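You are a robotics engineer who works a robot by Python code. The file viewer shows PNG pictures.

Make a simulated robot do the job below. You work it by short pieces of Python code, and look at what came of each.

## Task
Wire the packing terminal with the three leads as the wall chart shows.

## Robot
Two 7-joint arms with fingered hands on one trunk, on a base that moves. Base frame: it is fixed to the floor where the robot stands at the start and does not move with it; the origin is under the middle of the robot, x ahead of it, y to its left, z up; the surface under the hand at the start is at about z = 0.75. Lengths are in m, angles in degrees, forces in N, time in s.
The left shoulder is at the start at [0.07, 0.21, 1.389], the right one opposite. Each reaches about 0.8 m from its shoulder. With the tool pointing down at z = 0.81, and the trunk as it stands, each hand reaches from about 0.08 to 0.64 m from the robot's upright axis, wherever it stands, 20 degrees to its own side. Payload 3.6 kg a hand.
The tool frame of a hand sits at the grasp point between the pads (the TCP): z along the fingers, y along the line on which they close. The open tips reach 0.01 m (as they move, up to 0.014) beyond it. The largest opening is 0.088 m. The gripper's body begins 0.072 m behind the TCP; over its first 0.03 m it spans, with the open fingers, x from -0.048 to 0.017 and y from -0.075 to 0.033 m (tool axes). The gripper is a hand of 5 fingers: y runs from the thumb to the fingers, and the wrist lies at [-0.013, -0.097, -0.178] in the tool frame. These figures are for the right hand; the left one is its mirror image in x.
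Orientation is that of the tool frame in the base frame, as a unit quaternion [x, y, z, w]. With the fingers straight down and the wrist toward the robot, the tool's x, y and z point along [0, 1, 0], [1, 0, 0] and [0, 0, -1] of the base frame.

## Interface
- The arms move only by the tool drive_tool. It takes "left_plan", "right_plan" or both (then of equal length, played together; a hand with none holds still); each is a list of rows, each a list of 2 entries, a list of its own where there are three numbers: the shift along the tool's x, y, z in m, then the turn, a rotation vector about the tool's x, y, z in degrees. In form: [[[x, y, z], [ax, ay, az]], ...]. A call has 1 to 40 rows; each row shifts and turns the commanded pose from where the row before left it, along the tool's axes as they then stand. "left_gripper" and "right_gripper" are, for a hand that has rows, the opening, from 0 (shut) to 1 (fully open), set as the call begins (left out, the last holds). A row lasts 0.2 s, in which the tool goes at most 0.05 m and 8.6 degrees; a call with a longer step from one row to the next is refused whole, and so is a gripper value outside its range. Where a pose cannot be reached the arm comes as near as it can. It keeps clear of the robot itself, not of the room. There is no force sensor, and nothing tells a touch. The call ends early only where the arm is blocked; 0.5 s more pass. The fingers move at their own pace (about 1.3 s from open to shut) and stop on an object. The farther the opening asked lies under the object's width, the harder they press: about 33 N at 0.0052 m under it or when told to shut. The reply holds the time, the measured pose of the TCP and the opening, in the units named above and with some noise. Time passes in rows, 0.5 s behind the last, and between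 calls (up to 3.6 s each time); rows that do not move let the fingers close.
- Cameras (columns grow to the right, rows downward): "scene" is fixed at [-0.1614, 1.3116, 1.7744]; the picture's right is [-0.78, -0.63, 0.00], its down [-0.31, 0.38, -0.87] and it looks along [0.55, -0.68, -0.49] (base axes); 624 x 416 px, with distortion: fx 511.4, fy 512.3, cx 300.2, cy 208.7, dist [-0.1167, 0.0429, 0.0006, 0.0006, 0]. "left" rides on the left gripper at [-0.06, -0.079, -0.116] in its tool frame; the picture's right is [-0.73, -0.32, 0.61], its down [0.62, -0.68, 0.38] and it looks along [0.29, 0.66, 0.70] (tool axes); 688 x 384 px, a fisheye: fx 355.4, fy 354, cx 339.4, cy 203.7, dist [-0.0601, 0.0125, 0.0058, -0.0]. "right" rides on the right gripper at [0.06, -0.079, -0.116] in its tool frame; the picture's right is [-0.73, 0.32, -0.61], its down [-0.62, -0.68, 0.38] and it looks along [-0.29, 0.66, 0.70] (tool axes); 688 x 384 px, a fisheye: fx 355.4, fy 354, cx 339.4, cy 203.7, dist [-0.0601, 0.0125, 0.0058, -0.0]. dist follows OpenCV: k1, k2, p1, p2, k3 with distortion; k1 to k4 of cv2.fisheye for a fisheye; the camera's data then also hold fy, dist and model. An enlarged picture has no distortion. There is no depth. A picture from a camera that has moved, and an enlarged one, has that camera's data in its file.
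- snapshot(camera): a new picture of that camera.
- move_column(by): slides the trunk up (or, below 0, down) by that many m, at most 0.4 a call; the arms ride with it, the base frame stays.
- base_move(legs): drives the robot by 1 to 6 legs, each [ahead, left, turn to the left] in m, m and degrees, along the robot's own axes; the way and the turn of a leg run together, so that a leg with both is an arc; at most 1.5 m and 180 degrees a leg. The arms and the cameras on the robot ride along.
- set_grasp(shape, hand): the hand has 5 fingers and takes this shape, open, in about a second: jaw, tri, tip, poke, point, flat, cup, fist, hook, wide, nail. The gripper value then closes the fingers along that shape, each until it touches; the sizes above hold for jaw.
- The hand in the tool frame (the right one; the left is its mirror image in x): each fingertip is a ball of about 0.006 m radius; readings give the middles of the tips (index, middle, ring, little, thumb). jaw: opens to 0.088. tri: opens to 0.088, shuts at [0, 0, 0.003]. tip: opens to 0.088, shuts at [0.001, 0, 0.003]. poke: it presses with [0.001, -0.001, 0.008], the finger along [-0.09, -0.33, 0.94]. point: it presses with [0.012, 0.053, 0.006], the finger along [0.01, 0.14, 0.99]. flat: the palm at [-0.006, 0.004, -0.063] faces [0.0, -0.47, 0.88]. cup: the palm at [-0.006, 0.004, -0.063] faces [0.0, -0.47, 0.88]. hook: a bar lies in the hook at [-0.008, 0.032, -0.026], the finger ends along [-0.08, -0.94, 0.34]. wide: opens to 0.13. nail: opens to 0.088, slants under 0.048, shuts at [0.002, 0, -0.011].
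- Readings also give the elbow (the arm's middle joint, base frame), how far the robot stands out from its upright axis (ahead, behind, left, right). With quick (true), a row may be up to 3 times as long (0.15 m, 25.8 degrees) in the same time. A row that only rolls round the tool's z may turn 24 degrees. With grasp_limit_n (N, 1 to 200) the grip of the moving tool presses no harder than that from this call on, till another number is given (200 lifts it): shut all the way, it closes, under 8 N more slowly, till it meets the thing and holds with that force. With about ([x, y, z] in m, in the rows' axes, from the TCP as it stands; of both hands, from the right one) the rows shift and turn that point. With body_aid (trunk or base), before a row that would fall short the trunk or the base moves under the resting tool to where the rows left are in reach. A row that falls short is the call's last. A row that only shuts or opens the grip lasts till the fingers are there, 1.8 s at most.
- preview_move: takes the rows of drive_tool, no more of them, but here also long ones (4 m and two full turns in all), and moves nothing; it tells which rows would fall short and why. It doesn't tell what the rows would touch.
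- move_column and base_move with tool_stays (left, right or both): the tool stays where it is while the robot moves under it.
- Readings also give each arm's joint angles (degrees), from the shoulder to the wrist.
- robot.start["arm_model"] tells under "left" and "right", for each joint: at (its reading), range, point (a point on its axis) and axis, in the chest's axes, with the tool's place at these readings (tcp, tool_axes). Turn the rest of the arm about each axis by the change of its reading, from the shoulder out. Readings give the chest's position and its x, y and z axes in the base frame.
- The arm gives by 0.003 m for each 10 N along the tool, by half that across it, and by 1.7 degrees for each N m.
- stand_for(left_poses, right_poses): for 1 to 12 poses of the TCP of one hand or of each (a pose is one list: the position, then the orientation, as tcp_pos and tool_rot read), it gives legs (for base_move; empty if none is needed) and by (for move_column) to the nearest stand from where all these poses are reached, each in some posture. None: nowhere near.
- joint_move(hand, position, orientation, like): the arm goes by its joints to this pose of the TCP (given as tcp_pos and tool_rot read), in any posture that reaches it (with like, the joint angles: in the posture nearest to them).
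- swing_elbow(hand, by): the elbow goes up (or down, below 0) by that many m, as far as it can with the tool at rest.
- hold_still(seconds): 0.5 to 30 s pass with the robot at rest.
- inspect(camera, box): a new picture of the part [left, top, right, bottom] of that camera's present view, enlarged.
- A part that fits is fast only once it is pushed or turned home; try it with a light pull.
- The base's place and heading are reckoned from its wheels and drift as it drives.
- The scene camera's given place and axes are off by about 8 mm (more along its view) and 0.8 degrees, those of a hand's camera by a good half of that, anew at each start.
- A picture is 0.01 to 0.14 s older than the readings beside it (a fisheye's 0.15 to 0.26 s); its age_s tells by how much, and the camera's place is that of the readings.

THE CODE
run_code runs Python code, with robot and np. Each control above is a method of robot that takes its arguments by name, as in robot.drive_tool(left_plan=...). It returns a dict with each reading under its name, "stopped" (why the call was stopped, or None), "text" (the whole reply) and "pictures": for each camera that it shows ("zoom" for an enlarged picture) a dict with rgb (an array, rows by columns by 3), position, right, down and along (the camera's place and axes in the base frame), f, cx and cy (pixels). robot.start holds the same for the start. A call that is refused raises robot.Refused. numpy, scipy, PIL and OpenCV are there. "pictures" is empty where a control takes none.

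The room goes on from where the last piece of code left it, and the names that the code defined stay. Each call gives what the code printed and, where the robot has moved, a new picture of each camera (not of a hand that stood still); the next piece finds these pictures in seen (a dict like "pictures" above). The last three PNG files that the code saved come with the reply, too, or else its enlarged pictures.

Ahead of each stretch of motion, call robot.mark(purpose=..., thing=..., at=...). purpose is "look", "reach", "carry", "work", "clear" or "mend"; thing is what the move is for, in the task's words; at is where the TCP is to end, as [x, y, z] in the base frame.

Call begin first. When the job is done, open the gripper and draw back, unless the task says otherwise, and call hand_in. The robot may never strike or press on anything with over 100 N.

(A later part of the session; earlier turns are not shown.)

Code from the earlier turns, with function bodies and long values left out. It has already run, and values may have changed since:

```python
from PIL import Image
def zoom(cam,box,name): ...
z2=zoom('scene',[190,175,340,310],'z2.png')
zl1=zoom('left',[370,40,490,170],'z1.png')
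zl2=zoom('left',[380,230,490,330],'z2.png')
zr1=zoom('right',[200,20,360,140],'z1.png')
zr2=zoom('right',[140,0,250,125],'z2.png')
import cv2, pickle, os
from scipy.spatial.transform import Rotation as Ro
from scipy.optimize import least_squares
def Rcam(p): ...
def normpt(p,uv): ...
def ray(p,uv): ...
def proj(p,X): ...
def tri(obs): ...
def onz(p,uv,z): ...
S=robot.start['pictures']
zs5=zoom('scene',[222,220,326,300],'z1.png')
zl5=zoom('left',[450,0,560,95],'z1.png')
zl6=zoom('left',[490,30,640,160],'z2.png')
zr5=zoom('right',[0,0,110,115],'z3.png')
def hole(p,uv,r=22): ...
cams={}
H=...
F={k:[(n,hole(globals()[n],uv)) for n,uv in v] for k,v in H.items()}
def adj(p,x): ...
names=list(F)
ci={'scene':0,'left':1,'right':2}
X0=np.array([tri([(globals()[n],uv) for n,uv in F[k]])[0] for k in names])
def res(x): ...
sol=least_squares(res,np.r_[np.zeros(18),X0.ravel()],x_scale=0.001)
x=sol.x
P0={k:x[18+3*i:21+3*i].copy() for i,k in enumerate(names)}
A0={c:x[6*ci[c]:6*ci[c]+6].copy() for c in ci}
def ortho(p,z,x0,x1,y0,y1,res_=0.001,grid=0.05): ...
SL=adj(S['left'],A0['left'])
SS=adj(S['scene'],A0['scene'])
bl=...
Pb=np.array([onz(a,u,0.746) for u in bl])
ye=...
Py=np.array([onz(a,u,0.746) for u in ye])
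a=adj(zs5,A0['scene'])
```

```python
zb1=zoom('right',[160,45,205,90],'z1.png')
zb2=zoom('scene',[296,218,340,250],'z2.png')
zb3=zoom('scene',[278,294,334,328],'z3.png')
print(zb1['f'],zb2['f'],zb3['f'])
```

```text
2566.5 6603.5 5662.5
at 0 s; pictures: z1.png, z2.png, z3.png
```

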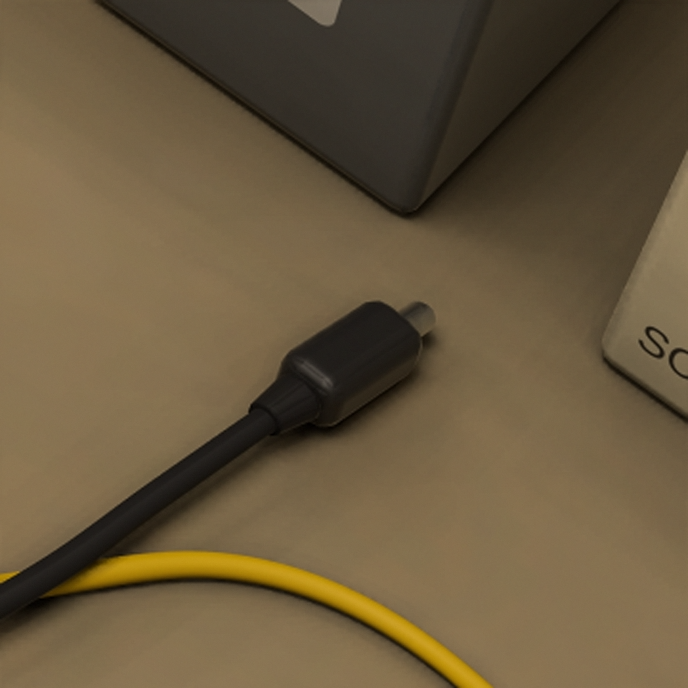

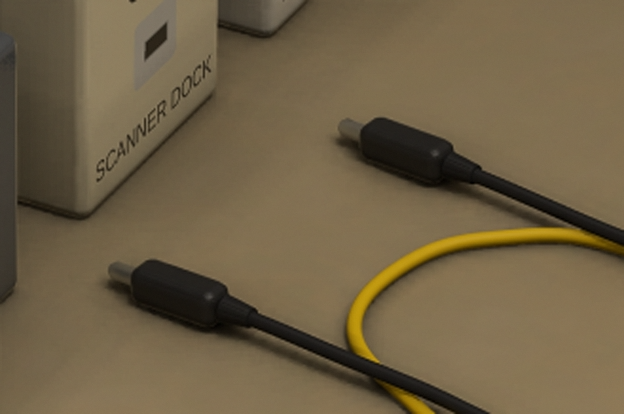

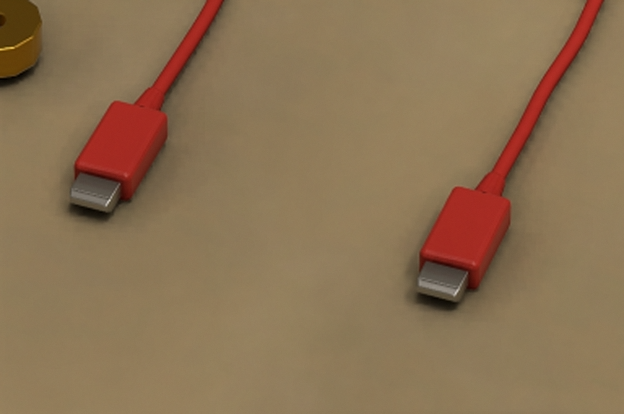

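```python
AM=robot.start['arm_model']
def fk(side,q):
    m=AM[side]; R=np.eye(3); t=np.zeros(3); pts=[];axs=[]
    for i in range(7):
        a=np.array(m['axis'][i]); a=a/np.linalg.norm(a); p=np.array(m['point'][i])
        pts.append(R@p+t); axs.append(R@a)
        Ri=Ro.from_rotvec(a*np.radians(q[i]-m['at'][i])).as_matrix()
        t=R@(p-Ri@p)+t; R=R@Ri
    T=np.array(m['tool_axes']).T
    return R@np.array(m['tcp'])+t, R@T, np.array(pts), np.array(axs)
def Rz(d): return Ro.from_euler('z',d,degrees=True).as_matrix()
def toolR(head,pitch,roll=0):
    # right hand: plug axis at heading 'head'; tool pitched forward by 'pitch'
    c,s=np.cos(np.radians(pitch)),np.sin(np.radians(pitch))
    R=np.array([[c,0,s],[0,-1,0],[s,0,-c]]).T
    return Rz(head)@Ro.from_euler('x',roll,degrees=True).as_matrix()@R
def ik(side,pos,R,base,q0,wm=0.02):
    bx,by,bh,cz=base
    p=Rz(-bh)@(np.array(pos)-[bx,by,cz])-[0.004,0,0]; Rt=Rz(-bh)@R
    rg=np.array(AM[side]['range']); mid=rg.mean(1); hw=(rg[:,1]-rg[:,0])/2
    q=np.array(q0,float)
    for it in range(80):
        t,Rr,pts,axs=fk(side,q)
        e=np.r_[p-t,0.3*Ro.from_matrix(Rt@Rr.T).as_rotvec()]
        J=np.vstack([np.cross(axs,t-pts).T,0.3*axs.T])
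        Jp=J.T@np.linalg.inv(J@J.T+1e-4*np.eye(6))
        g=-((q-mid)/hw)**5*0.15
        dq=Jp@e+(np.eye(7)-Jp@J)@g*(1 if it<60 else 0)
        dq*=min(1,0.3/np.abs(dq).max())
        q=np.clip(q+np.degrees(dq),rg[:,0],rg[:,1])
    t,Rr,pts,axs=fk(side,q)
    err=np.linalg.norm(p-t)+0.3*np.linalg.norm(Ro.from_matrix(Rt@Rr.T).as_rotvec())
    marg=np.minimum(q-rg[:,0],rg[:,1]-q)
    W=(Rz(bh)@(pts+[0.004,0,0]).T).T+[bx,by,cz]
    return q,err,marg.min(),W
HD=10.8; U=Rz(HD)@[1,0,0]; V=Rz(HD)@[0,1,0]
def targets(pitch):
    T={'B1':([0.83,0.067,0.75],0),'B2':([0.828,-0.037,0.75],0),'Y1':([0.568,0.12,0.75],166),'Y2':([0.545,0.026,0.75],167),'R1':([0.645,0.391,0.75],107),'R2':([0.55,0.36,0.75],107)}
    for k in ['12V','POWER','USB2','NET','DOCK','DATA']: T[k]=(P0[k]-0.017*U,HD)
    return {k:(np.array(p),toolR(h,pitch)) for k,(p,h) in T.items()}
q0=AM['right']['at']
for pitch in [0,30]:
  for base in [(0.15,0.2,HD,1.25),(0.15,0.35,-10,1.25),(0.13,0.45,-20,1.25)]:
    print('pitch',pitch,'base',base)
    for k,(p,R) in targets(pitch).items():
        q,e,m,W=ik('right',p,R,base,q0)
        print('  ',k,np.round(q),'err %.3f marg %.0f'%(e,m),'elbow',W[3].round(2))
```

```text
pitch 0 base (0.15, 0.2, 10.8, 1.25)
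   B1 [ 51.  -3.  -8.  19. -30. -81. 115.] err 0.071 marg 0 elbow [0.51 0.07 1.08]
   B2 [ 50.   6.  -5.  19. -29. -77. 107.] err 0.050 marg 4 elbow [0.51 0.02 1.08]
   Y1 [ 16.  47. -54.  97.  64. -40. -36.] err 0.000 marg 41 elbow [ 0.38 -0.18  1.04]
   Y2 [  6.  59. -46.  99.  81. -35. -54.] err 0.000 marg 45 elbow [ 0.34 -0.23  1.08]
   R1 [ 36.  -6. -67.  55.  -2. -57.  63.] err 0.000 marg 17 elbow [0.43 0.1  1.01]
   R2 [ 12.  -2. -55.  81. -20. -66.  54.] err 0.000 marg 15 elbow [0.33 0.06 0.96]
   12V [ 53. -21. -19.  19. -30. -81. 128.] err 0.223 marg 0 elbow [0.48 0.17 1.1 ]
   POWER [ 53. -21. -15.  19. -31. -81. 121.] err 0.141 marg 0 elbow [0.48 0.17 1.1 ]
   USB2 [ 58. -12. -10.  11. -34. -75. 115.] err 0.089 marg 6 elbow [0.51 0.13 1.12]
   NET [ 59.  -7. -11.   9. -31. -75. 111.] err 0.071 marg 6 elbow [0.52 0.1  1.12]
   DOCK [ 60.   3. -11.   8. -27. -70. 102.] err 0.061 marg 6 elbow [0.54 0.05 1.12]
   DATA [ 60.  16.  -9.   7. -22. -60.  89.] err 0.089 marg 5 elbow [ 0.54 -0.02  1.13]
pitch 0 base (0.15, 0.35, -10, 1.25)
   B1 [ 60. -10. -21.   5. -25. -70. 108.] err 0.117 marg 3 elbow [0.46 0.15 1.12]
   B2 [ 62.  -2. -19.   3. -23. -63. 101.] err 0.120 marg 1 elbow [0.46 0.1  1.13]
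   Y1 [ 33.  38. -61.  77.  88. -52. -71.] err 0.000 marg 29 elbow [ 0.3  -0.06  1.04]
   Y2 [ 30.  46. -56.  72.  98. -57. -87.] err 0.000 marg 24 elbow [ 0.28 -0.09  1.06]
   R1 [ 33.  -3. -70.  63.   5. -51.  45.] err 0.000 marg 20 elbow [0.37 0.14 1.  ]
   R2 [ 14.   7. -60.  89.  -7. -60.  39.] err 0.000 marg 21 elbow [0.27 0.1  0.95]
   12V [ 50. -21. -29.  19. -30. -81. 119.] err 0.279 marg 0 elbow [0.43 0.21 1.09]
   POWER [ 56. -23. -29.  11. -26. -75. 114.] err 0.153 marg 0 elbow [0.45 0.22 1.12]
   USB2 [ 60. -19. -24.   6. -26. -73. 106.] err 0.108 marg 4 elbow [0.46 0.19 1.13]
   NET [ 62. -14. -24.   4. -23. -68. 102.] err 0.109 marg 2 elbow [0.47 0.17 1.14]
   DOCK [ 65.  -5. -23.   3. -21. -61.  93.] err 0.126 marg 1 elbow [0.47 0.12 1.14]
   DATA [ 67.   7. -20.   3. -17. -53.  79.] err 0.187 marg 1 elbow [0.47 0.05 1.15]
pitch 0 base (0.13, 0.45, -20, 1.25)
   B1 [ 62. -12. -26.   3. -22. -65. 101.] err 0.174 marg 1 elbow [0.41 0.2  1.14]
   B2 [ 64.  -4. -24.   3. -20. -59.  93.] err 0.192 marg 1 elbow [0.4  0.16 1.14]
   Y1 [ 47.  24. -64.  44.  99. -64. -96.] err 0.000 marg 17 elbow [0.3  0.06 1.06]
   Y2 [  53.   18.  -54.   11.   97.  -76. -121.] err 0.001 marg 5 elbow [0.33 0.07 1.09]
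   R1 [ 38.  -3. -70.  57.  18. -43.  28.] err 0.000 marg 20 elbow [0.32 0.2  1.01]
   R2 [ 21.  12. -62.  87.   8. -53.  27.] err 0.000 marg 28 elbow [0.23 0.15 0.97]
   12V [ 50. -20. -34.  19. -28. -81. 112.] err 0.309 marg 0 elbow [0.38 0.26 1.09]
   POWER [ 57. -23. -32.   8. -25. -74. 108.] err 0.194 marg 0 elbow [0.4  0.27 1.12]
   USB2 [ 63. -20. -29.   3. -22. -66. 100.] err 0.150 marg 1 elbow [0.41 0.25 1.14]
   NET [ 64. -15. -29.   3. -21. -63.  95.] err 0.160 marg 1 elbow [0.41 0.22 1.15]
   DOCK [ 66.  -7. -27.   3. -18. -57.  85.] err 0.196 marg 1 elbow [0.41 0.18 1.15]
   DATA [ 69.   3. -27.   3. -13. -50.  71.] err 0.280 marg 1 elbow [0.4  0.12 1.16]
pitch 30 base (0.15, 0.2, 10.8, 1.25)
   B1 [ 53.  -6.   1.   2. -62. -57. 152.] err 0.013 marg 0 elbow [0.51 0.09 1.09]
   B2 [ 37.   1.  10.  34. -56. -56. 128.] err 0.000 marg 24 elbow [0.46 0.04 1.02]
   Y1 [ 29.  39. -58.  71. 103. -60. -53.] err 0.000 marg 21 elbow [ 0.43 -0.14  1.04]
   Y2 [ 23.  50. -55.  74. 110. -63. -63.] err 0.000 marg 18 elbow [ 0.4  -0.19  1.06]
   R1 [ 28.   3. -55.  61.  18. -32.  53.] err 0.000 marg 26 elbow [0.41 0.04 0.99]
   R2 [ 10.   9. -51.  86.   4. -39.  58.] err 0.000 marg 32 elbow [ 0.33 -0.01  0.95]
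   12V [ 45. -21. -24.  24. -47. -81. 148.] err 0.208 marg 0 elbow [0.45 0.16 1.07]
   POWER [ 43. -21. -16.  27. -51. -73. 142.] err 0.071 marg 2 elbow [0.45 0.16 1.06]
   USB2 [ 55. -14.  -9.   5. -54. -59. 145.] err 0.019 marg 3 elbow [0.5  0.13 1.1 ]
   NET [ 52.  -8. -11.  11. -49. -56. 140.] err 0.003 marg 9 elbow [0.5  0.1  1.09]
   DOCK [ 44.   2.   1.  27. -48. -52. 123.] err 0.000 marg 25 elbow [0.49 0.04 1.05]
   DATA [ 49.  11.  49.  19. -75. -32. 103.] err 0.045 marg 17 elbow [ 0.51 -0.03  1.07]
pitch 30 base (0.15, 0.35, -10, 1.25)
   B1 [ 55.  -9.  -3.   2. -60. -47. 139.] err 0.072 marg 0 elbow [0.45 0.13 1.1 ]
   B2 [ 54.   0.  16.   5. -70. -39. 129.] err 0.080 marg 3 elbow [0.44 0.07 1.09]
   Y1 [ 50.  19. -76.  31. 114. -79. -81.] err 0.000 marg 2 elbow [0.4  0.02 1.06]
   Y2 [ 52.  19. -80.  12. 120. -81. -98.] err 0.064 marg 0 elbow [0.41 0.01 1.07]
   R1 [ 31.   3. -61.  59.  47. -31.  20.] err 0.000 marg 26 elbow [0.36 0.11 1.  ]
   R2 [ 14.  15. -54.  86.  32. -38.  27.] err 0.000 marg 38 elbow [0.26 0.06 0.96]
   12V [ 43. -21. -35.  22. -43. -75. 141.] err 0.287 marg 2 elbow [0.41 0.22 1.06]
   POWER [ 46. -21. -25.  19. -48. -64. 136.] err 0.145 marg 2 elbow [0.42 0.21 1.07]
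   USB2 [ 57. -18. -12.   2. -55. -48. 136.] err 0.055 marg 0 elbow [0.46 0.18 1.12]
   NET [ 56. -12.  -3.   6. -58. -44. 128.] err 0.054 marg 4 elbow [0.46 0.15 1.11]
   DOCK [ 58.  -1.  19.   3. -70. -34. 118.] err 0.096 marg 1 elbow [0.45 0.08 1.11]
   DATA [ 54.   5.  59.  15. -77. -23.  84.] err 0.142 marg 13 elbow [0.43 0.04 1.09]
pitch 30 base (0.13, 0.45, -20, 1.25)
   B1 [ 57.  -7.   3.   3. -60. -40. 126.] err 0.147 marg 1 elbow [0.39 0.17 1.11]
   B2 [ 56.   2.  26.   3. -71. -32. 115.] err 0.191 marg 1 elbow [0.37 0.11 1.1 ]
   Y1 [ 56.   6. -63.   8.  96. -81. -94.] err 0.084 marg 0 elbow [0.37 0.13 1.09]
   Y2 [  57.   16.  -71.   11.  104.  -81. -101.] err 0.114 marg 0 elbow [0.35 0.08 1.09]
   R1 [ 38.  -2. -59.  42.  73. -35. -13.] err 0.000 marg 21 elbow [0.33 0.19 1.02]
   R2 [ 23.  16. -55.  77.  56. -39.   4.] err 0.000 marg 39 elbow [0.23 0.13 0.98]
   12V [ 45. -21. -34.  19. -44. -66. 135.] err 0.290 marg 2 elbow [0.37 0.27 1.07]
   POWER [ 52. -23. -24.   9. -48. -52. 132.] err 0.136 marg 0 elbow [0.39 0.27 1.1 ]
   USB2 [ 58. -16.  -6.   3. -55. -41. 124.] err 0.112 marg 1 elbow [0.4  0.22 1.12]
   NET [ 59. -10.   5.   3. -59. -37. 116.] err 0.132 marg 1 elbow [0.4  0.18 1.12]
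   DOCK [ 59.  -0.  29.   3. -63. -27.  98.] err 0.187 marg 1 elbow [0.38 0.12 1.11]
   DATA [ 64.   7.   8.   3. -21. -23.  70.] err 0.227 marg 1 elbow [0.38 0.09 1.14]
at 0 s; pictures: none, as the robot has not moved
```

```python
o,d=ray(SS,(588,335)); print('column',o+d*(0-o[1])/d[1])
o,d=ray(SS,(565,325)); print('column front',o+d*(0.04-o[1])/d[1])
o,d=ray(SS,(545,175)); print('chest',o+d*(0.1-o[1])/d[1])
import time; t0=time.time()
def uvb(u,v,h,cz): 
    p=u*U+v*V; return (p[0],p[1],HD+h,cz)
for k,(p,R) in targets(30).items(): print(k,'u %.3f v %.3f'%(p@U,p@V))
for pitch in [35]:
  T=targets(pitch)
  for cz in [1.15,1.27]:
   for h in [0,15]:
    for u in [0.22,0.29]:
      for v in [0.1,0.25,0.4]:
        b=uvb(u,v,h,cz); s=''
        for k,(p,R) in T.items():
            q,e,m,W=ik('right',p,R,b,q0)
            s+='%s:%s '%(k,'%2.0f'%m if e<0.002 else '--')
        print(pitch,cz,h,u,v,s)
print(time.time()-t0)
```

```text
column [-0.1269  0.      0.7857]
column front [-0.0647  0.04    0.8177]
chest [0.0768 0.1    1.2579]
B1 u 0.828 v -0.090
B2 u 0.806 v -0.191
Y1 u 0.580 v 0.011
Y2 u 0.540 v -0.077
R1 u 0.707 v 0.263
R2 u 0.608 v 0.251
12V u 0.858 v 0.253
POWER u 0.858 v 0.148
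USB2 u 0.858 v 0.020
NET u 0.858 v -0.044
DOCK u 0.858 v -0.160
DATA u 0.857 v -0.319
35 1.15 0 0.22 0.1 B1: 4 B2:10 Y1:24 Y2:22 R1:26 R2:25 12V:-- POWER:-- USB2: 1 NET: 5 DOCK:11 DATA:20 
35 1.15 0 0.22 0.25 B1:14 B2:20 Y1:15 Y2:10 R1:33 R2:27 12V:-- POWER: 2 USB2: 9 NET:13 DOCK:20 DATA:33 
35 1.15 0 0.22 0.4 B1:24 B2:32 Y1: 1 Y2:-- R1:37 R2:25 12V: 5 POWER:10 USB2:18 NET:22 DOCK:32 DATA:-- 
35 1.15 0 0.29 0.1 B1: 2 B2: 8 Y1:28 Y2:27 R1:27 R2:23 12V:-- POWER:-- USB2:-- NET: 2 DOCK: 8 DATA:16 
35 1.15 0 0.29 0.25 B1:11 B2:17 Y1:20 Y2:16 R1:30 R2:17 12V:-- POWER: 0 USB2: 7 NET:10 DOCK:16 DATA:25 
35 1.15 0 0.29 0.4 B1:21 B2:26 Y1: 6 Y2:-- R1:30 R2:16 12V: 2 POWER: 8 USB2:14 NET:17 DOCK:24 DATA:-- 
35 1.15 15 0.22 0.1 B1: 6 B2:12 Y1:29 Y2:29 R1:29 R2:24 12V:-- POWER:-- USB2: 3 NET: 7 DOCK:13 DATA:19 
35 1.15 15 0.22 0.25 B1:16 B2:21 Y1:20 Y2: 9 R1:33 R2:18 12V:-- POWER: 4 USB2:11 NET:15 DOCK:19 DATA:29 
35 1.15 15 0.22 0.4 B1:24 B2:29 Y1: 4 Y2:-- R1:34 R2:19 12V: 7 POWER:12 USB2:18 NET:20 DOCK:28 DATA:-- 
35 1.15 15 0.29 0.1 B1: 4 B2: 9 Y1:24 Y2:20 R1:24 R2:23 12V:-- POWER:-- USB2: 0 NET: 4 DOCK: 9 DATA:16 
35 1.15 15 0.29 0.25 B1:13 B2:18 Y1:18 Y2: 5 R1:23 R2:11 12V:-- POWER: 2 USB2: 8 NET:11 DOCK:15 DATA:23 
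35 1.15 15 0.29 0.4 B1:20 B2:25 Y1: 1 Y2:-- R1:22 R2:11 12V: 4 POWER: 9 USB2:15 NET:16 DOCK:22 DATA:27 
35 1.27 0 0.22 0.1 B1: 9 B2:17 Y1:24 Y2:21 R1:18 R2:25 12V:-- POWER:-- USB2:-- NET:10 DOCK:19 DATA:30 
35 1.27 0 0.22 0.25 B1:21 B2:28 Y1:14 Y2: 8 R1:37 R2:43 12V:-- POWER:-- USB2:17 NET:21 DOCK:29 DATA:-- 
35 1.27 0 0.22 0.4 B1:-- B2:-- Y1:-- Y2:-- R1:52 R2:50 12V:10 POWER:18 USB2:27 NET:32 DOCK:-- DATA:-- 
35 1.27 0 0.29 0.1 B1: 9 B2:15 Y1:29 Y2:27 R1:22 R2:27 12V:-- POWER:-- USB2: 5 NET: 9 DOCK:18 DATA:29 
35 1.27 0 0.29 0.25 B1:19 B2:25 Y1:19 Y2:14 R1:40 R2:43 12V:-- POWER: 6 USB2:16 NET:20 DOCK:28 DATA:39 
35 1.27 0 0.29 0.4 B1:30 B2:37 Y1: 3 Y2:-- R1:54 R2:41 12V:10 POWER:17 USB2:26 NET:31 DOCK:42 DATA:-- 
35 1.27 15 0.22 0.1 B1:14 B2:19 Y1:28 Y2:26 R1:29 R2:32 12V:-- POWER:-- USB2:11 NET:14 DOCK:22 DATA:35 
35 1.27 15 0.22 0.25 B1:23 B2:31 Y1:17 Y2:11 R1:46 R2:43 12V:-- POWER:12 USB2:20 NET:24 DOCK:34 DATA:-- 
35 1.27 15 0.22 0.4 B1:40 B2:-- Y1:-- Y2:-- R1:58 R2:42 12V:14 POWER:21 USB2:31 NET:38 DOCK:16 DATA:-- 
35 1.27 15 0.29 0.1 B1:10 B2:16 Y1:36 Y2:34 R1:30 R2:32 12V:-- POWER: 0 USB2: 8 NET:12 DOCK:19 DATA:31 
35 1.27 15 0.29 0.25 B1:20 B2:26 Y1:23 Y2:16 R1:47 R2:37 12V: 2 POWER: 9 USB2:17 NET:21 DOCK:30 DATA:47 
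35 1.27 15 0.29 0.4 B1:33 B2:45 Y1: 5 Y2:-- R1:47 R2:27 12V:12 POWER:18 USB2:28 NET:34 DOCK:46 DATA:-- 
17.211339473724365
at 0 s; pictures: none, as the robot has not moved
```

```python
from scipy.optimize import minimize
t0=time.time()
def evalb(b,T,keys=None):
    out={}
    for k,(p,R) in T.items():
        if keys and k not in keys: continue
        q,e,m,W=ik('right',p,R,b,q0)
        out[k]=m-e*1000 if e>0.001 else m
    return out
for pitch in [25,35]:
    T=targets(pitch)
    for cz in [1.25,1.32]:
      for h in [5,15,25]:
        for u in [0.3,0.35]:
          for v in [0.3,0.35]:
            o=evalb(uvb(u,v,h,cz),T,['Y2','12V','DATA','R2','POWER'])
            print(pitch,cz,h,u,v,{k:round(x) for k,x in o.items()})
print(time.time()-t0)
```

```text
25 1.25 5 0.3 0.3 {'Y2': 19, 'R2': 30, '12V': 0, 'POWER': 6, 'DATA': 35}
25 1.25 5 0.3 0.35 {'Y2': 12, 'R2': 29, '12V': 3, 'POWER': 9, 'DATA': -24}
25 1.25 5 0.35 0.3 {'Y2': 20, 'R2': 26, '12V': -20, 'POWER': 5, 'DATA': 35}
25 1.25 5 0.35 0.35 {'Y2': 14, 'R2': 25, '12V': 2, 'POWER': 7, 'DATA': 36}
25 1.25 15 0.3 0.3 {'Y2': 13, 'R2': 26, '12V': 1, 'POWER': 7, 'DATA': 39}
25 1.25 15 0.3 0.35 {'Y2': 9, 'R2': 26, '12V': 4, 'POWER': 9, 'DATA': 7}
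25 1.25 15 0.35 0.3 {'Y2': 10, 'R2': 24, '12V': -7, 'POWER': 5, 'DATA': 35}
25 1.25 15 0.35 0.35 {'Y2': 8, 'R2': 21, '12V': 2, 'POWER': 8, 'DATA': 41}
25 1.25 25 0.3 0.3 {'Y2': 8, 'R2': 24, '12V': 2, 'POWER': 8, 'DATA': 41}
25 1.25 25 0.3 0.35 {'Y2': 4, 'R2': 16, '12V': 5, 'POWER': 11, 'DATA': 7}
25 1.25 25 0.35 0.3 {'Y2': 2, 'R2': 19, '12V': 0, 'POWER': 6, 'DATA': 38}
25 1.25 25 0.35 0.35 {'Y2': 4, 'R2': 9, '12V': 3, 'POWER': 8, 'DATA': 39}
25 1.32 5 0.3 0.3 {'Y2': 16, 'R2': 47, '12V': 4, 'POWER': 11, 'DATA': -15}
25 1.32 5 0.3 0.35 {'Y2': 8, 'R2': 45, '12V': 7, 'POWER': 14, 'DATA': -46}
25 1.32 5 0.35 0.3 {'Y2': 19, 'R2': 40, '12V': 3, 'POWER': 10, 'DATA': 22}
25 1.32 5 0.35 0.35 {'Y2': 11, 'R2': 36, '12V': 6, 'POWER': 13, 'DATA': -21}
25 1.32 15 0.3 0.3 {'Y2': 15, 'R2': 38, '12V': 6, 'POWER': 12, 'DATA': -6}
25 1.32 15 0.3 0.35 {'Y2': 7, 'R2': 34, '12V': 9, 'POWER': 15, 'DATA': -47}
25 1.32 15 0.35 0.3 {'Y2': 33, 'R2': 30, '12V': 4, 'POWER': 10, 'DATA': 32}
25 1.32 15 0.35 0.35 {'Y2': 21, 'R2': 26, '12V': 7, 'POWER': 14, 'DATA': -8}
25 1.32 25 0.3 0.3 {'Y2': 27, 'R2': 28, '12V': 7, 'POWER': 13, 'DATA': -14}
25 1.32 25 0.3 0.35 {'Y2': 11, 'R2': 23, '12V': 9, 'POWER': 16, 'DATA': -46}
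25 1.32 25 0.35 0.3 {'Y2': 15, 'R2': 22, '12V': 5, 'POWER': 11, 'DATA': 32}
25 1.32 25 0.35 0.35 {'Y2': 12, 'R2': 17, '12V': 8, 'POWER': 14, 'DATA': -13}
35 1.25 5 0.3 0.3 {'Y2': 11, 'R2': 33, '12V': 2, 'POWER': 10, 'DATA': 40}
35 1.25 5 0.3 0.35 {'Y2': 4, 'R2': 33, '12V': 6, 'POWER': 13, 'DATA': 1}
35 1.25 5 0.35 0.3 {'Y2': 14, 'R2': 30, '12V': 1, 'POWER': 9, 'DATA': 45}
35 1.25 5 0.35 0.35 {'Y2': 7, 'R2': 29, '12V': 5, 'POWER': 13, 'DATA': 39}
35 1.25 15 0.3 0.3 {'Y2': 11, 'R2': 30, '12V': 4, 'POWER': 11, 'DATA': 46}
35 1.25 15 0.3 0.35 {'Y2': 4, 'R2': 27, '12V': 7, 'POWER': 14, 'DATA': 12}
35 1.25 15 0.35 0.3 {'Y2': 11, 'R2': 24, '12V': 3, 'POWER': 10, 'DATA': 46}
35 1.25 15 0.35 0.35 {'Y2': 6, 'R2': 19, '12V': 6, 'POWER': 13, 'DATA': 43}
35 1.25 25 0.3 0.3 {'Y2': 6, 'R2': 21, '12V': 5, 'POWER': 11, 'DATA': 47}
35 1.25 25 0.3 0.35 {'Y2': 0, 'R2': 15, '12V': 8, 'POWER': 14, 'DATA': 10}
35 1.25 25 0.35 0.3 {'Y2': 6, 'R2': 14, '12V': 3, 'POWER': 10, 'DATA': 48}
35 1.25 25 0.35 0.35 {'Y2': 1, 'R2': 8, '12V': 6, 'POWER': 13, 'DATA': 40}
35 1.32 5 0.3 0.3 {'Y2': 6, 'R2': 48, '12V': 5, 'POWER': 12, 'DATA': -12}
35 1.32 5 0.3 0.35 {'Y2': -40, 'R2': 47, '12V': 9, 'POWER': 16, 'DATA': -98}
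35 1.32 5 0.35 0.3 {'Y2': 10, 'R2': 40, '12V': 4, 'POWER': 12, 'DATA': 26}
35 1.32 5 0.35 0.35 {'Y2': 1, 'R2': 39, '12V': 8, 'POWER': 15, 'DATA': -32}
35 1.32 15 0.3 0.3 {'Y2': 6, 'R2': 38, '12V': 8, 'POWER': 14, 'DATA': -3}
35 1.32 15 0.3 0.35 {'Y2': -45, 'R2': 35, '12V': 11, 'POWER': 17, 'DATA': -77}
35 1.32 15 0.35 0.3 {'Y2': 10, 'R2': 30, '12V': 6, 'POWER': 13, 'DATA': 33}
35 1.32 15 0.35 0.35 {'Y2': 0, 'R2': 27, '12V': 9, 'POWER': 16, 'DATA': -11}
35 1.32 25 0.3 0.3 {'Y2': 13, 'R2': 28, '12V': 9, 'POWER': 14, 'DATA': -15}
35 1.32 25 0.3 0.35 {'Y2': -29, 'R2': 24, '12V': 12, 'POWER': 17, 'DATA': -70}
35 1.32 25 0.35 0.3 {'Y2': 18, 'R2': 21, '12V': 7, 'POWER': 13, 'DATA': 32}
35 1.32 25 0.35 0.35 {'Y2': -5, 'R2': 18, '12V': 10, 'POWER': 15, 'DATA': -14}
14.184622764587402
at 0 s; pictures: none, as the robot has not moved
```

```python
za=zoom('left',[400,170,688,384],'z1.png')
zb=zoom('left',[120,250,420,384],'z2.png')
zc=zoom('scene',[0,260,330,416],'z3.png')
for n in ['z1.png']:
    im=np.array(Image.open(n)).astype(float); Image.fromarray((255*(im/255)**0.5).astype(np.uint8)).save(n)
def pose(p,R): return list(map(float,p))+list(map(float,Ro.from_matrix(R).as_quat()))
T=targets(30)
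r=robot.stand_for(right_poses=[pose(*T[k]) for k in T])
print(r['text'])
```

```text
legs: [[0.3, 0.3, 0.0], [0.0, 0.0, 15.0]]
by: -0.2
at 0 s; pictures: scene, z2.png, z3.png, z1.png
```

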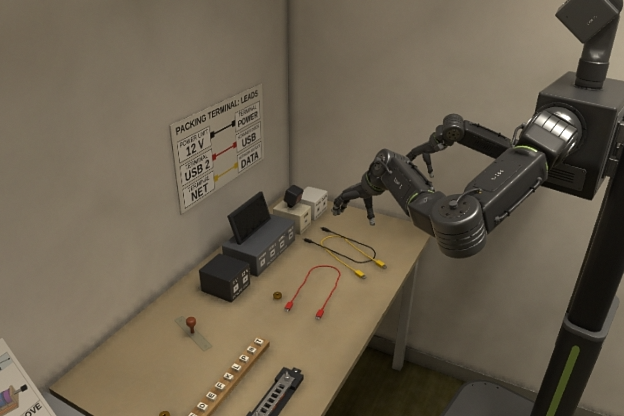

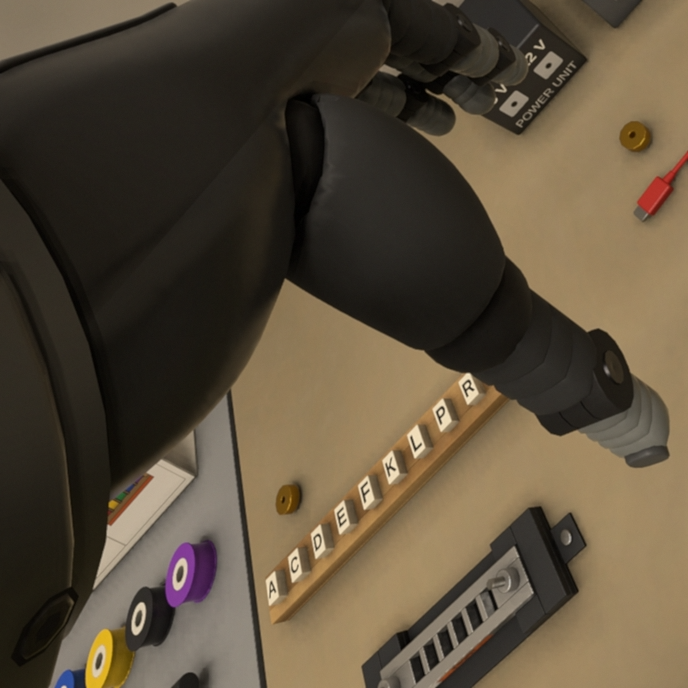

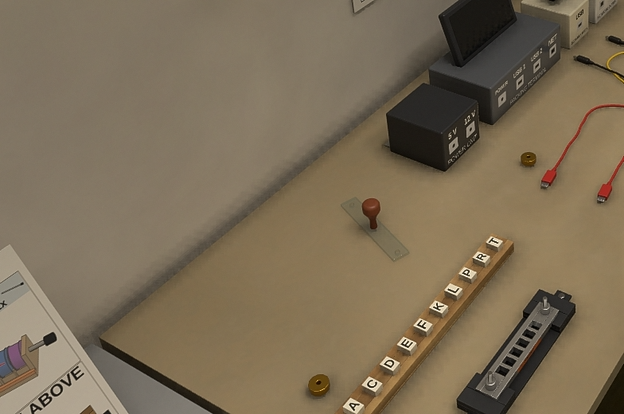

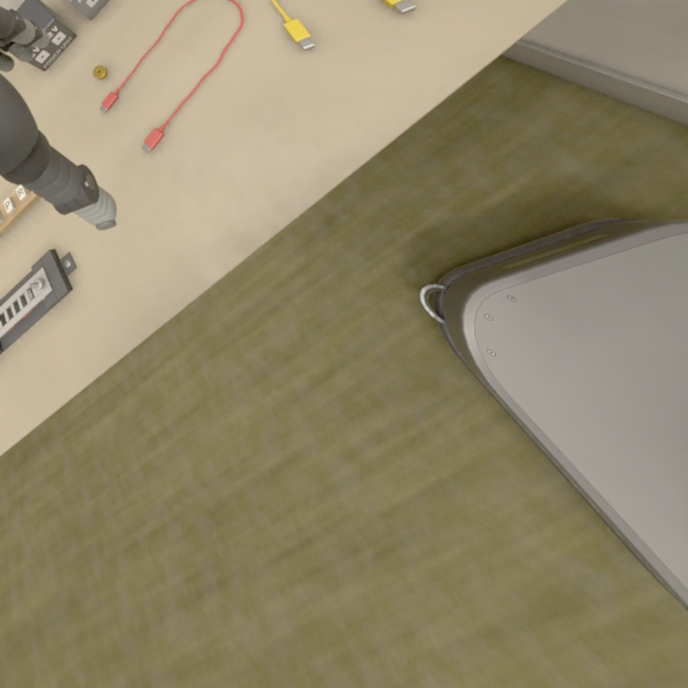

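```python
rng=np.random.default_rng(0)
rg=np.array(AM['right']['range'])
T=targets(30)
for b in [(0.3,0.3,15,1.19),uvb(0.33,0.31,12,1.29)]:
    print(np.round(b,3))
    for k in ['12V','POWER','Y2','DATA','B1']:
        sols=[]
        for i in range(14):
            q,e,m,W=ik('right',*T[k],b,rng.uniform(rg[:,0],rg[:,1])*0.7 if i else q0)
            if e<0.002 and not any(np.abs(q-s[0]).max()<15 for s in sols): sols.append((q,m,W))
        for q,m,W in sols: print('  ',k,np.round(q),round(m),W[3].round(2))
```

```text
[ 0.3   0.3  15.    1.19]
   12V [  86.  -16. -143.   71.   80.  -81. -160.] 0 [0.67 0.29 1.15]
   Y2 [-51.  61.   9. 106. 108. -63. -69.] 15 [ 0.4  -0.17  1.08]
   Y2 [-54.  72.   3. 106. -60.  53. 105.] 12 [ 0.44 -0.18  1.11]
   Y2 [ -3.  89. -62. 106. -36.  39.  88.] 38 [ 0.51 -0.18  1.16]
   DATA [  5.  22.  28.  84.  -9. -60.  81.] 21 [0.5  0.   0.91]
   DATA [ 74.   1. 121.  84. 161.  29. 148.] 3 [0.71 0.16 1.09]
   DATA [  21.    4.   53.   84.  160.   53. -129.] 4 [0.56 0.1  0.91]
   DATA [  46.   76.  -86.   84. -158.   52.  -25.] 6 [ 0.57 -0.15  1.12]
   DATA [ 24.   2.  58.  84. -22. -52.  46.] 25 [0.57 0.12 0.92]
   DATA [ 54.  -5.  97.  84. -27. -37.   4.] 18 [0.66 0.18 1.01]
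   DATA [ 11.  70. -39.  84.  17. -56. 141.] 25 [ 0.54 -0.15  1.07]
   B1 [  0. -11.  16. 101. -49. -71. 102.] 10 [0.44 0.17 0.89]
   B1 [  1. -13.  18. 101. 130.  69. -80.] 10 [0.44 0.18 0.89]
[ 0.266  0.366 22.8    1.29 ]
   12V [ 10. -19.  -4.  67. -65. -75. 134.] 4 [0.45 0.32 1.01]
   12V [ 10. -20.  -2.  67. 113.  74. -47.] 3 [0.45 0.33 1.01]
   12V [  69.    5. -136.   67.   58.  -80. -159.] 1 [0.67 0.3  1.16]
   POWER [  3. -12.   4.  81. -58. -69. 122.] 11 [0.43 0.27 0.99]
   POWER [  70.   22. -135.   81. -134.   78.   23.] 3 [0.7  0.21 1.17]
   POWER [  71.   21. -137.   81.   47.  -78. -156.] 3 [0.7  0.22 1.17]
   POWER [  4. -14.   6.  81. 121.  67. -59.] 9 [0.43 0.28 0.99]
   Y2 [-34.  57.  -9.  67. 121. -68. -97.] 13 [ 0.45 -0.06  1.13]
   Y2 [-26.  67. -33.  67. -39.  59.  75.] 22 [ 0.49 -0.07  1.16]
   Y2 [ -0.  73. -74.  67. -15.  54.  62.] 27 [ 0.53 -0.06  1.17]
   Y2 [ 159.  111.  138.   67.  148.  -57. -109.] 9 [ 0.5  -0.07  1.16]
   DATA [ 12.  36.  30.  37.  -6. -28.  84.] 35 [0.56 0.05 1.06]
   DATA [ 12.  54. -31.  37.  15. -26. 129.] 35 [0.57 0.   1.11]
   DATA [  27.   60.  -74.   37. -156.   22.  -28.] 8 [0.59 0.   1.14]
   DATA [ 28.  25.  78.  37. -23. -23.  43.] 35 [0.6  0.1  1.06]
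   DATA [  33.   61.  -90.   37. -154.   21.  -19.] 10 [0.6  0.   1.14]
   B1 [  2.   0.  30.  77. -44. -53. 112.] 23 [0.45 0.2  0.98]
   B1 [  8.  -7.  43.  77. 130.  46. -77.] 16 [0.46 0.24 0.99]
   B1 [  62.   -8.  135.   77. -125.   11.   96.] 12 [0.64 0.32 1.13]
   B1 [ 54. -15. 120.  77.  -6.  -5.  -9.] 8 [0.61 0.34 1.1 ]
   B1 [ -4.  18.   6.  77. -29. -65. 131.] 16 [0.46 0.11 1.  ]
   B1 [  54.   52. -121.   77.   28.  -66. -163.] 9 [0.65 0.05 1.16]
at 0 s; pictures: none, as the robot has not moved
```

```python
print('easel foot',onz(adj(zb,A0['left']),(197,478),0.743), 'table left edge',onz(adj(zb,A0['left']),(245,480),0.743))
robot.mark(purpose='reach',thing='black lead, first plug',at=[0.83,0.067,0.752])
r=robot.base_move(legs=[[0.335,0.331,25.8]])
print(r['stopped'],r['robot x, y, heading'],r['pictures'].keys())
if r['stopped'] is None:
    r=robot.move_column(by=-0.09)
    r=robot.set_grasp(shape='tip',hand='right')
print(r['text'])
```

```text
easel foot [0.7039 1.0859 0.743 ] table left edge [0.6625 0.9871 0.743 ]
None [0.2443, 0.3961, 25.6] dict_keys([])
t: 5.7
left_tcp_pos: [0.5301, 0.8888, 1.0103]
left_tool_rot: [0.531, 0.848, -0.001, 0.001]
left_width: 0.0875
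left_shape: jaw
left_fingertips: [[-0.0045, 0.0484, 0.002], [0.0086, 0.0501, 0.0033], [0.0235, 0.0501, 0.0002], [0.0359, 0.0482, -0.0159], [0.0, -0.0501, 0.0019]]
left_joint angles: [18.3, 70.6, -30.2, 121.7, 43.3, -63.0, 45.7]
left_elbow: [0.1454, 0.8992, 1.1991]
right_tcp_pos: [0.799, 0.4838, 0.9482]
right_tool_rot: [0.53, 0.848, -0.001, 0.001]
right_width: 0.0861
right_shape: tip
right_fingertips: [[0.0, 0.0486, 0.0029], [-0.0081, -0.0031, -0.0374], [-0.0207, -0.0061, -0.0404], [-0.0315, -0.0079, -0.0463], [-0.0001, -0.0496, 0.0009]]
right_joint angles: [21.8, 24.8, -29.2, 106.0, 13.2, -80.3, 33.3]
right_elbow: [0.5651, 0.1902, 1.0461]
trunk travel left (down, up): [-0.835, 0.105]
robot x, y, heading: [0.2443, 0.396, 25.6]
stands out: [0.592, 0.267, 0.571, 0.398]
chest position: [0.2479, 0.4001, 1.2993]
chest axes: [[0.8996, 0.4367, -0.0022], [-0.4367, 0.8996, -0.0008], [0.0016, 0.0016, 1.0]]
at 6 s; pictures: scene, right, left
```

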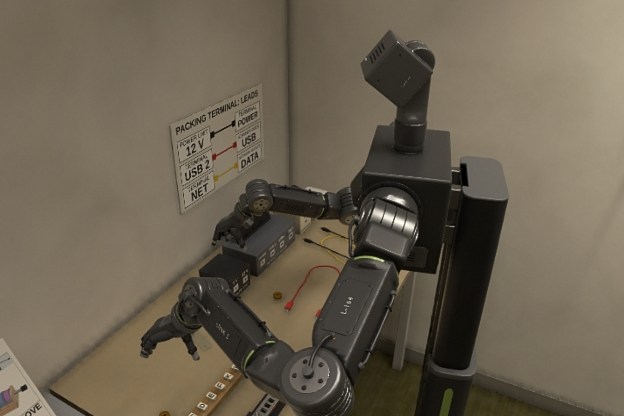

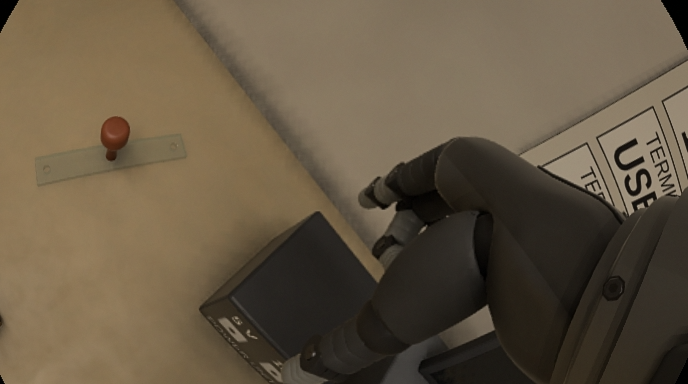

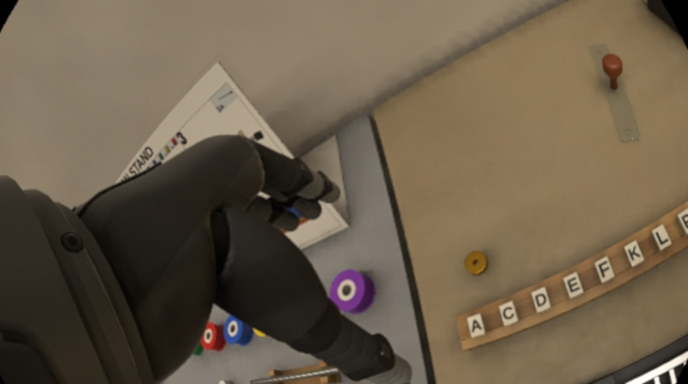

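```python
zh=zoom('scene',[200,185,290,255],'z1.png')
L=[]
for i in range(8):
    r=robot.snapshot(camera='right'); p=r['pictures']['right']
    print(r.get('t'),r.get('right_tcp_pos'),r.get('right_tool_rot'),p['position'],p['along'],p['right'])
print(r.keys())
print(r['text'])
```

```text
None None None [0.703  0.505  1.0666] [ 0.7157  0.0247 -0.6981] [ 0.6094 -0.5105  0.6067]
None None None [0.703  0.505  1.0666] [ 0.7157  0.0247 -0.6981] [ 0.6094 -0.5105  0.6067]
None None None [0.703  0.505  1.0666] [ 0.7157  0.0247 -0.6981] [ 0.6094 -0.5105  0.6067]
None None None [0.703  0.505  1.0666] [ 0.7157  0.0247 -0.6981] [ 0.6094 -0.5105  0.6067]
None None None [0.703  0.505  1.0666] [ 0.7157  0.0247 -0.6981] [ 0.6094 -0.5105  0.6067]
None None None [0.703  0.505  1.0666] [ 0.7157  0.0247 -0.6981] [ 0.6094 -0.5105  0.6067]
None None None [0.703  0.505  1.0666] [ 0.7157  0.0247 -0.6981] [ 0.6094 -0.5105  0.6067]
None None None [0.703  0.505  1.0666] [ 0.7157  0.0247 -0.6981] [ 0.6094 -0.5105  0.6067]
dict_keys(['stopped', 'text', 'taken', 'pictures'])
taken
at 6 s; pictures: z1.png
```

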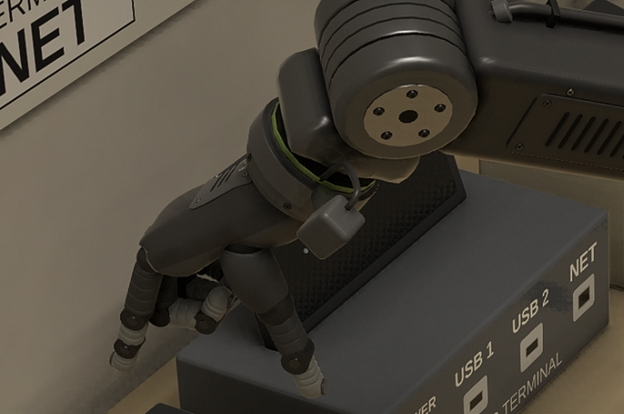

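```python
from scipy.interpolate import CubicSpline, PchipInterpolator
READ=[]
def note_read(r):
    if 'right_tcp_pos' in r:
        p=robot.snapshot(camera='right')['pictures']['right']
        READ.append((np.array(r['right_tcp_pos']),Ro.from_quat(r['right_tool_rot']).as_matrix(),np.array(p['position']),Rcam(p)))
p=S['right']; r0=robot.start
READ.append((np.array(r0['right_tcp_pos']),Ro.from_quat(r0['right_tool_rot']).as_matrix(),np.array(p['position']),Rcam(p)))
p=seen['right']
READ.append((np.array([0.799,0.4838,0.9482]),Ro.from_quat([0.53,0.848,-0.001,0.001]).as_matrix(),np.array(p['position']),Rcam(p)))
for t,R,c,C in READ: print(R.T@(c-t),(R.T@C).T.ravel())
MT=np.mean([R.T@(c-t) for t,R,c,C in READ],0); MR=Ro.from_matrix([R.T@C for t,R,c,C in READ]).mean().as_matrix()
def tool_of(p):
    R=Rcam(p)@MR.T; return np.array(p['position'])-R@MT,R
def now(): return tool_of(robot.snapshot(camera='right')['pictures']['right'])
def hpr(R):
    # heading, pitch, roll of toolR()
    y=R[:,1]; head=np.degrees(np.arctan2(y[1],y[0]))+90
    roll=np.degrees(np.arcsin(-y[2]))
    Q=toolR(head,0,roll).T@R
    return np.array([head,np.degrees(np.arctan2(Q[0,2],Q[0,0])),roll])
print(hpr(toolR(30,20,5)),hpr(now()[1]),now()[0])
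def mkrows(poses):
    rows=[]
    for (p0,R0),(p1,R1) in zip(poses[:-1],poses[1:]):
        rows.append([[float(a) for a in R0.T@(p1-p0)],[float(a) for a in np.degrees(Ro.from_matrix(R0.T@R1).as_rotvec())]])
    return rows
def path(wps,v=0.035,w=7.0,start=None,ease=True):
    p,R=start if start is not None else now()
    W=np.array([np.r_[p,hpr(R)]]+[np.array(list(a)+[0]*(6-len(a)),float) for a in wps])
    d=np.maximum(np.linalg.norm(np.diff(W[:,:3],axis=0),axis=1)/v,np.linalg.norm(np.diff(W[:,3:],axis=0),axis=1)/w)
    s=np.r_[0,np.cumsum(np.maximum(d,1e-3))]; f=PchipInterpolator(s,W)
    ss=np.linspace(0,s[-1],600); Q=f(ss)
    c=np.r_[0,np.cumsum(np.maximum(np.linalg.norm(np.diff(Q[:,:3],axis=0),axis=1)/v,np.linalg.norm(np.diff(Q[:,3:],axis=0),axis=1)/w)+1e-9)]
    n=max(1,int(np.ceil(c[-1]+(1 if ease and c[-1]>1 else 0))))
    st=np.ones(n)
    if ease and n>2: st[0]=0.5; st[-1]=0.5
    tt=np.r_[0,np.cumsum(st)]/st.sum()*c[-1]
    Q=f(np.interp(tt,c,ss))
    return mkrows([(q[:3],toolR(*q[3:])) for q in Q])
def UVZ(u,v,z): return u*U+v*V+np.array([0,0,z])
def wp(u,v,z,h,pi,ro=0): return list(UVZ(u,v,z))+[h,pi,ro]
PI=28
wA=[wp(0.765,0.20,0.88,55,15)]
wB=[wp(0.76,0.03,0.835,12,PI)]
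wC=[[0.815,0.067,0.785,0,PI,0]]
rows=path(wA+wB+wC); print(len(rows))
print(robot.preview_move(right_plan=rows)['text'])
rows=path(wA+wB+wC+[wp(0.82,0.148,0.783,HD,PI),wp(0.86,0.148,0.783,HD,PI),wp(0.82,0.253,0.783,HD,PI),wp(0.86,0.253,0.783,HD,PI)],v=0.05,w=8.5); print(len(rows))
print(robot.preview_move(right_plan=rows)['text'])
```

```text
[ 0.0588 -0.0785 -0.1171] [-0.725   0.3228 -0.6084 -0.6239 -0.682   0.3816 -0.2918  0.6562  0.6958]
[ 0.0608 -0.0771 -0.1185] [-0.7276  0.3236 -0.6049 -0.6219 -0.6833  0.3825 -0.2895  0.6545  0.6984]
[30. 20.  5.] [115.9699  -0.0459   0.0999] [0.799  0.4851 0.9487]
21
right hand would fall short: row 10, 11, 12, 13, 14 (row 10: joint 6, 7 at its end (1 is at the shoulder); short by 0.01 m and 4.0 degrees; another posture of the arm reaches the last pose; with body_aid the robot looks for a place from which the rows are in reach)
right fingertips at the last pose, as now bent (base frame): [[0.815, 0.017, 0.783], [0.789, 0.068, 0.815], [0.776, 0.071, 0.811], [0.765, 0.073, 0.812], [0.815, 0.115, 0.784]]
26
right hand would fall short: row 9, 10, 11, 12, 20, 21, 23, 24, 25 (row 9: joint 6, 7 at its end (1 is at the shoulder); short by 0.025 m and 8.0 degrees; another posture of the arm reaches the last pose; with body_aid the robot looks for a place from which the rows are in reach)
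right fingertips at the last pose, as now bent (base frame): [[0.807, 0.361, 0.782], [0.772, 0.406, 0.813], [0.759, 0.407, 0.81], [0.747, 0.406, 0.81], [0.788, 0.457, 0.782]]
at 6 s; pictures: scene
```

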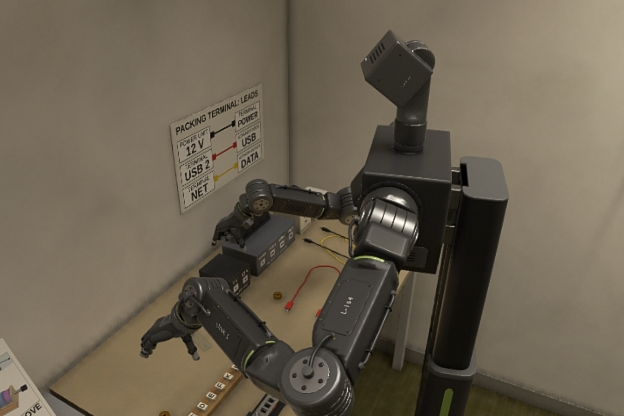

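```python
BASE=(0.2443,0.396,25.7,1.2993)
def chk(wps):
    q=q0
    for w_ in wps:
        w_=list(w_)+[0]*(6-len(w_))
        q,e,m,W=ik('right',w_[:3],toolR(*w_[3:]),BASE,q); print(np.round(w_,3),np.round(q),'e %.3f m %.0f'%(e,m),W[3].round(2))
wA=[wp(0.80,0.16,0.89,75,22)]
wB=[wp(0.78,0.0,0.84,25,PI)]
wC=[[0.815,0.067,0.785,0,PI,0]]
chk(wA+wB+wC+[wp(0.82,0.148,0.783,HD,PI),wp(0.86,0.148,0.783,HD,PI),wp(0.82,0.253,0.783,HD,PI),wp(0.86,0.253,0.783,HD,PI),wp(0.82,0.253,0.783,HD,PI,20),wp(0.82,0.253,0.783,HD,40,0)])
def pv(wps,**k):
    rows=path(wps,v=0.05,w=8.5,**k); print(len(rows),robot.preview_move(right_plan=rows)['text'].split('\n')[0])
pv(wA+wB+wC)
for pi_,ro in [(28,0),(35,0),(28,15),(28,30),(35,20)]:
    print(pi_,ro); pv(wA+wB+wC+[wp(0.82,0.148,0.783,HD,pi_,ro),wp(0.86,0.148,0.783,HD,pi_,ro),wp(0.82,0.253,0.783,HD,pi_,ro),wp(0.86,0.253,0.783,HD,pi_,ro)])
```

```text
[ 0.756  0.307  0.89  75.    22.     0.   ] [-19.  34.  -4. 120.   5. -61.  73.] e 0.000 m 20 [0.43 0.06 1.05]
[ 0.766  0.146  0.84  25.    28.     0.   ] [-19.   5.  23. 110. -20. -59.  88.] e 0.000 m 22 [0.35 0.17 1.  ]
[ 0.815  0.067  0.785  0.    28.     0.   ] [  2.   1.  40.  82. -38. -55. 100.] e 0.000 m 24 [0.44 0.23 0.99]
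[ 0.778  0.299  0.783 10.8   28.     0.   ] [ -2. -10.   9.  87. -54. -67. 117.] e 0.000 m 13 [0.39 0.29 1.  ]
[ 0.817  0.307  0.783 10.8   28.     0.   ] [  5.  -9.  12.  79. -54. -66. 117.] e 0.000 m 14 [0.43 0.3  1.  ]
[ 0.758  0.402  0.783 10.8   28.     0.   ] [  3. -17.   1.  77. -63. -74. 128.] e 0.000 m 6 [0.4  0.34 1.01]
[ 0.797  0.41   0.783 10.8   28.     0.   ] [ 11. -16.   4.  68. -63. -72. 129.] e 0.000 m 7 [0.44 0.35 1.02]
[ 0.758  0.402  0.783 10.8   28.    20.   ] [ -1. -11.   2.  89. -37. -71. 122.] e 0.000 m 10 [0.4 0.3 1. ]
[ 0.758  0.402  0.783 10.8   40.     0.   ] [ -1. -14.  -4.  77. -68. -68. 144.] e 0.000 m 9 [0.39 0.32 1.  ]
16 every row is in reach
28 0
24 every row is in reach
35 0
24 every row is in reach
28 15
24 every row is in reach
28 30
24 every row is in reach
35 20
24 every row is in reach
at 6 s; pictures: scene
```

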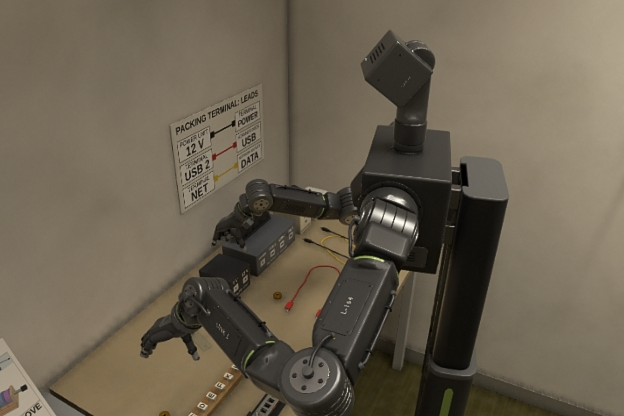

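```python
LAST={}
def go(wps,grip=None,v=0.035,w=7.0,extra=0,**k):
    rows=path(wps,v=v,w=w)+[[[0,0,0],[0,0,0]]]*extra
    a=dict(right_plan=rows); a.update(k)
    if grip is not None: a['right_gripper']=grip
    r=robot.drive_tool(**a); LAST['r']=r; note_read(r)
    p,R=now()
    print('stopped',r['stopped'],'t',r['t'],'tcp',p,hpr(R).round(2),'read',r['right_tcp_pos'],'w',r['right_width'],'q',r['right_joint angles'],'chest',r['chest position'][2])
    return r
robot.mark(purpose='reach',thing='black lead, first plug',at=[0.83,0.067,0.752])
r=go(wA,grip=0.38)
print(r['text'])
```

```text
stopped None t 7.9 tcp [0.7569 0.3067 0.8895] [75.21 22.07  0.01] read [0.7576, 0.3061, 0.89] w 0.0329 q [-19.5, 26.8, 1.9, 120.5, 6.4, -61.0, 63.8] chest 1.2999
t: 7.9
left_tcp_pos: [0.5304, 0.889, 1.0105]
left_tool_rot: [0.531, 0.848, -0.001, 0.001]
left_width: 0.0875
left_shape: jaw
left_fingertips: [[-0.0045, 0.0484, 0.002], [0.0086, 0.0501, 0.0033], [0.0235, 0.0501, 0.0002], [0.0359, 0.0482, -0.0159], [0.0, -0.0501, 0.0019]]
left_joint angles: [18.5, 70.5, -30.3, 121.4, 43.4, -63.1, 45.5]
left_elbow: [0.1478, 0.8995, 1.1965]
right_tcp_pos: [0.7576, 0.3061, 0.89]
right_tool_rot: [0.778, 0.598, 0.152, -0.118]
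right_width: 0.0329
right_shape: tip
right_fingertips: [[0.0008, 0.0229, 0.0035], [-0.0066, -0.0035, -0.0394], [-0.0213, -0.0063, -0.0458], [-0.032, -0.0063, -0.052], [0.0004, -0.0232, 0.0028]]
right_joint angles: [-19.5, 26.8, 1.9, 120.5, 6.4, -61.0, 63.8]
right_elbow: [0.4018, 0.0863, 1.0307]
right joints allow a turn about the tool's z of: [20.0, -60.0]
trunk travel left (down, up): [-0.835, 0.105]
robot x, y, heading: [0.2443, 0.396, 25.6]
stands out: [0.535, 0.267, 0.571, 0.416]
chest position: [0.2472, 0.3982, 1.2999]
chest axes: [[0.8996, 0.4367, -0.0015], [-0.4367, 0.8996, -0.0004], [0.0011, 0.001, 1.0]]
at 8 s; pictures: scene, right
```

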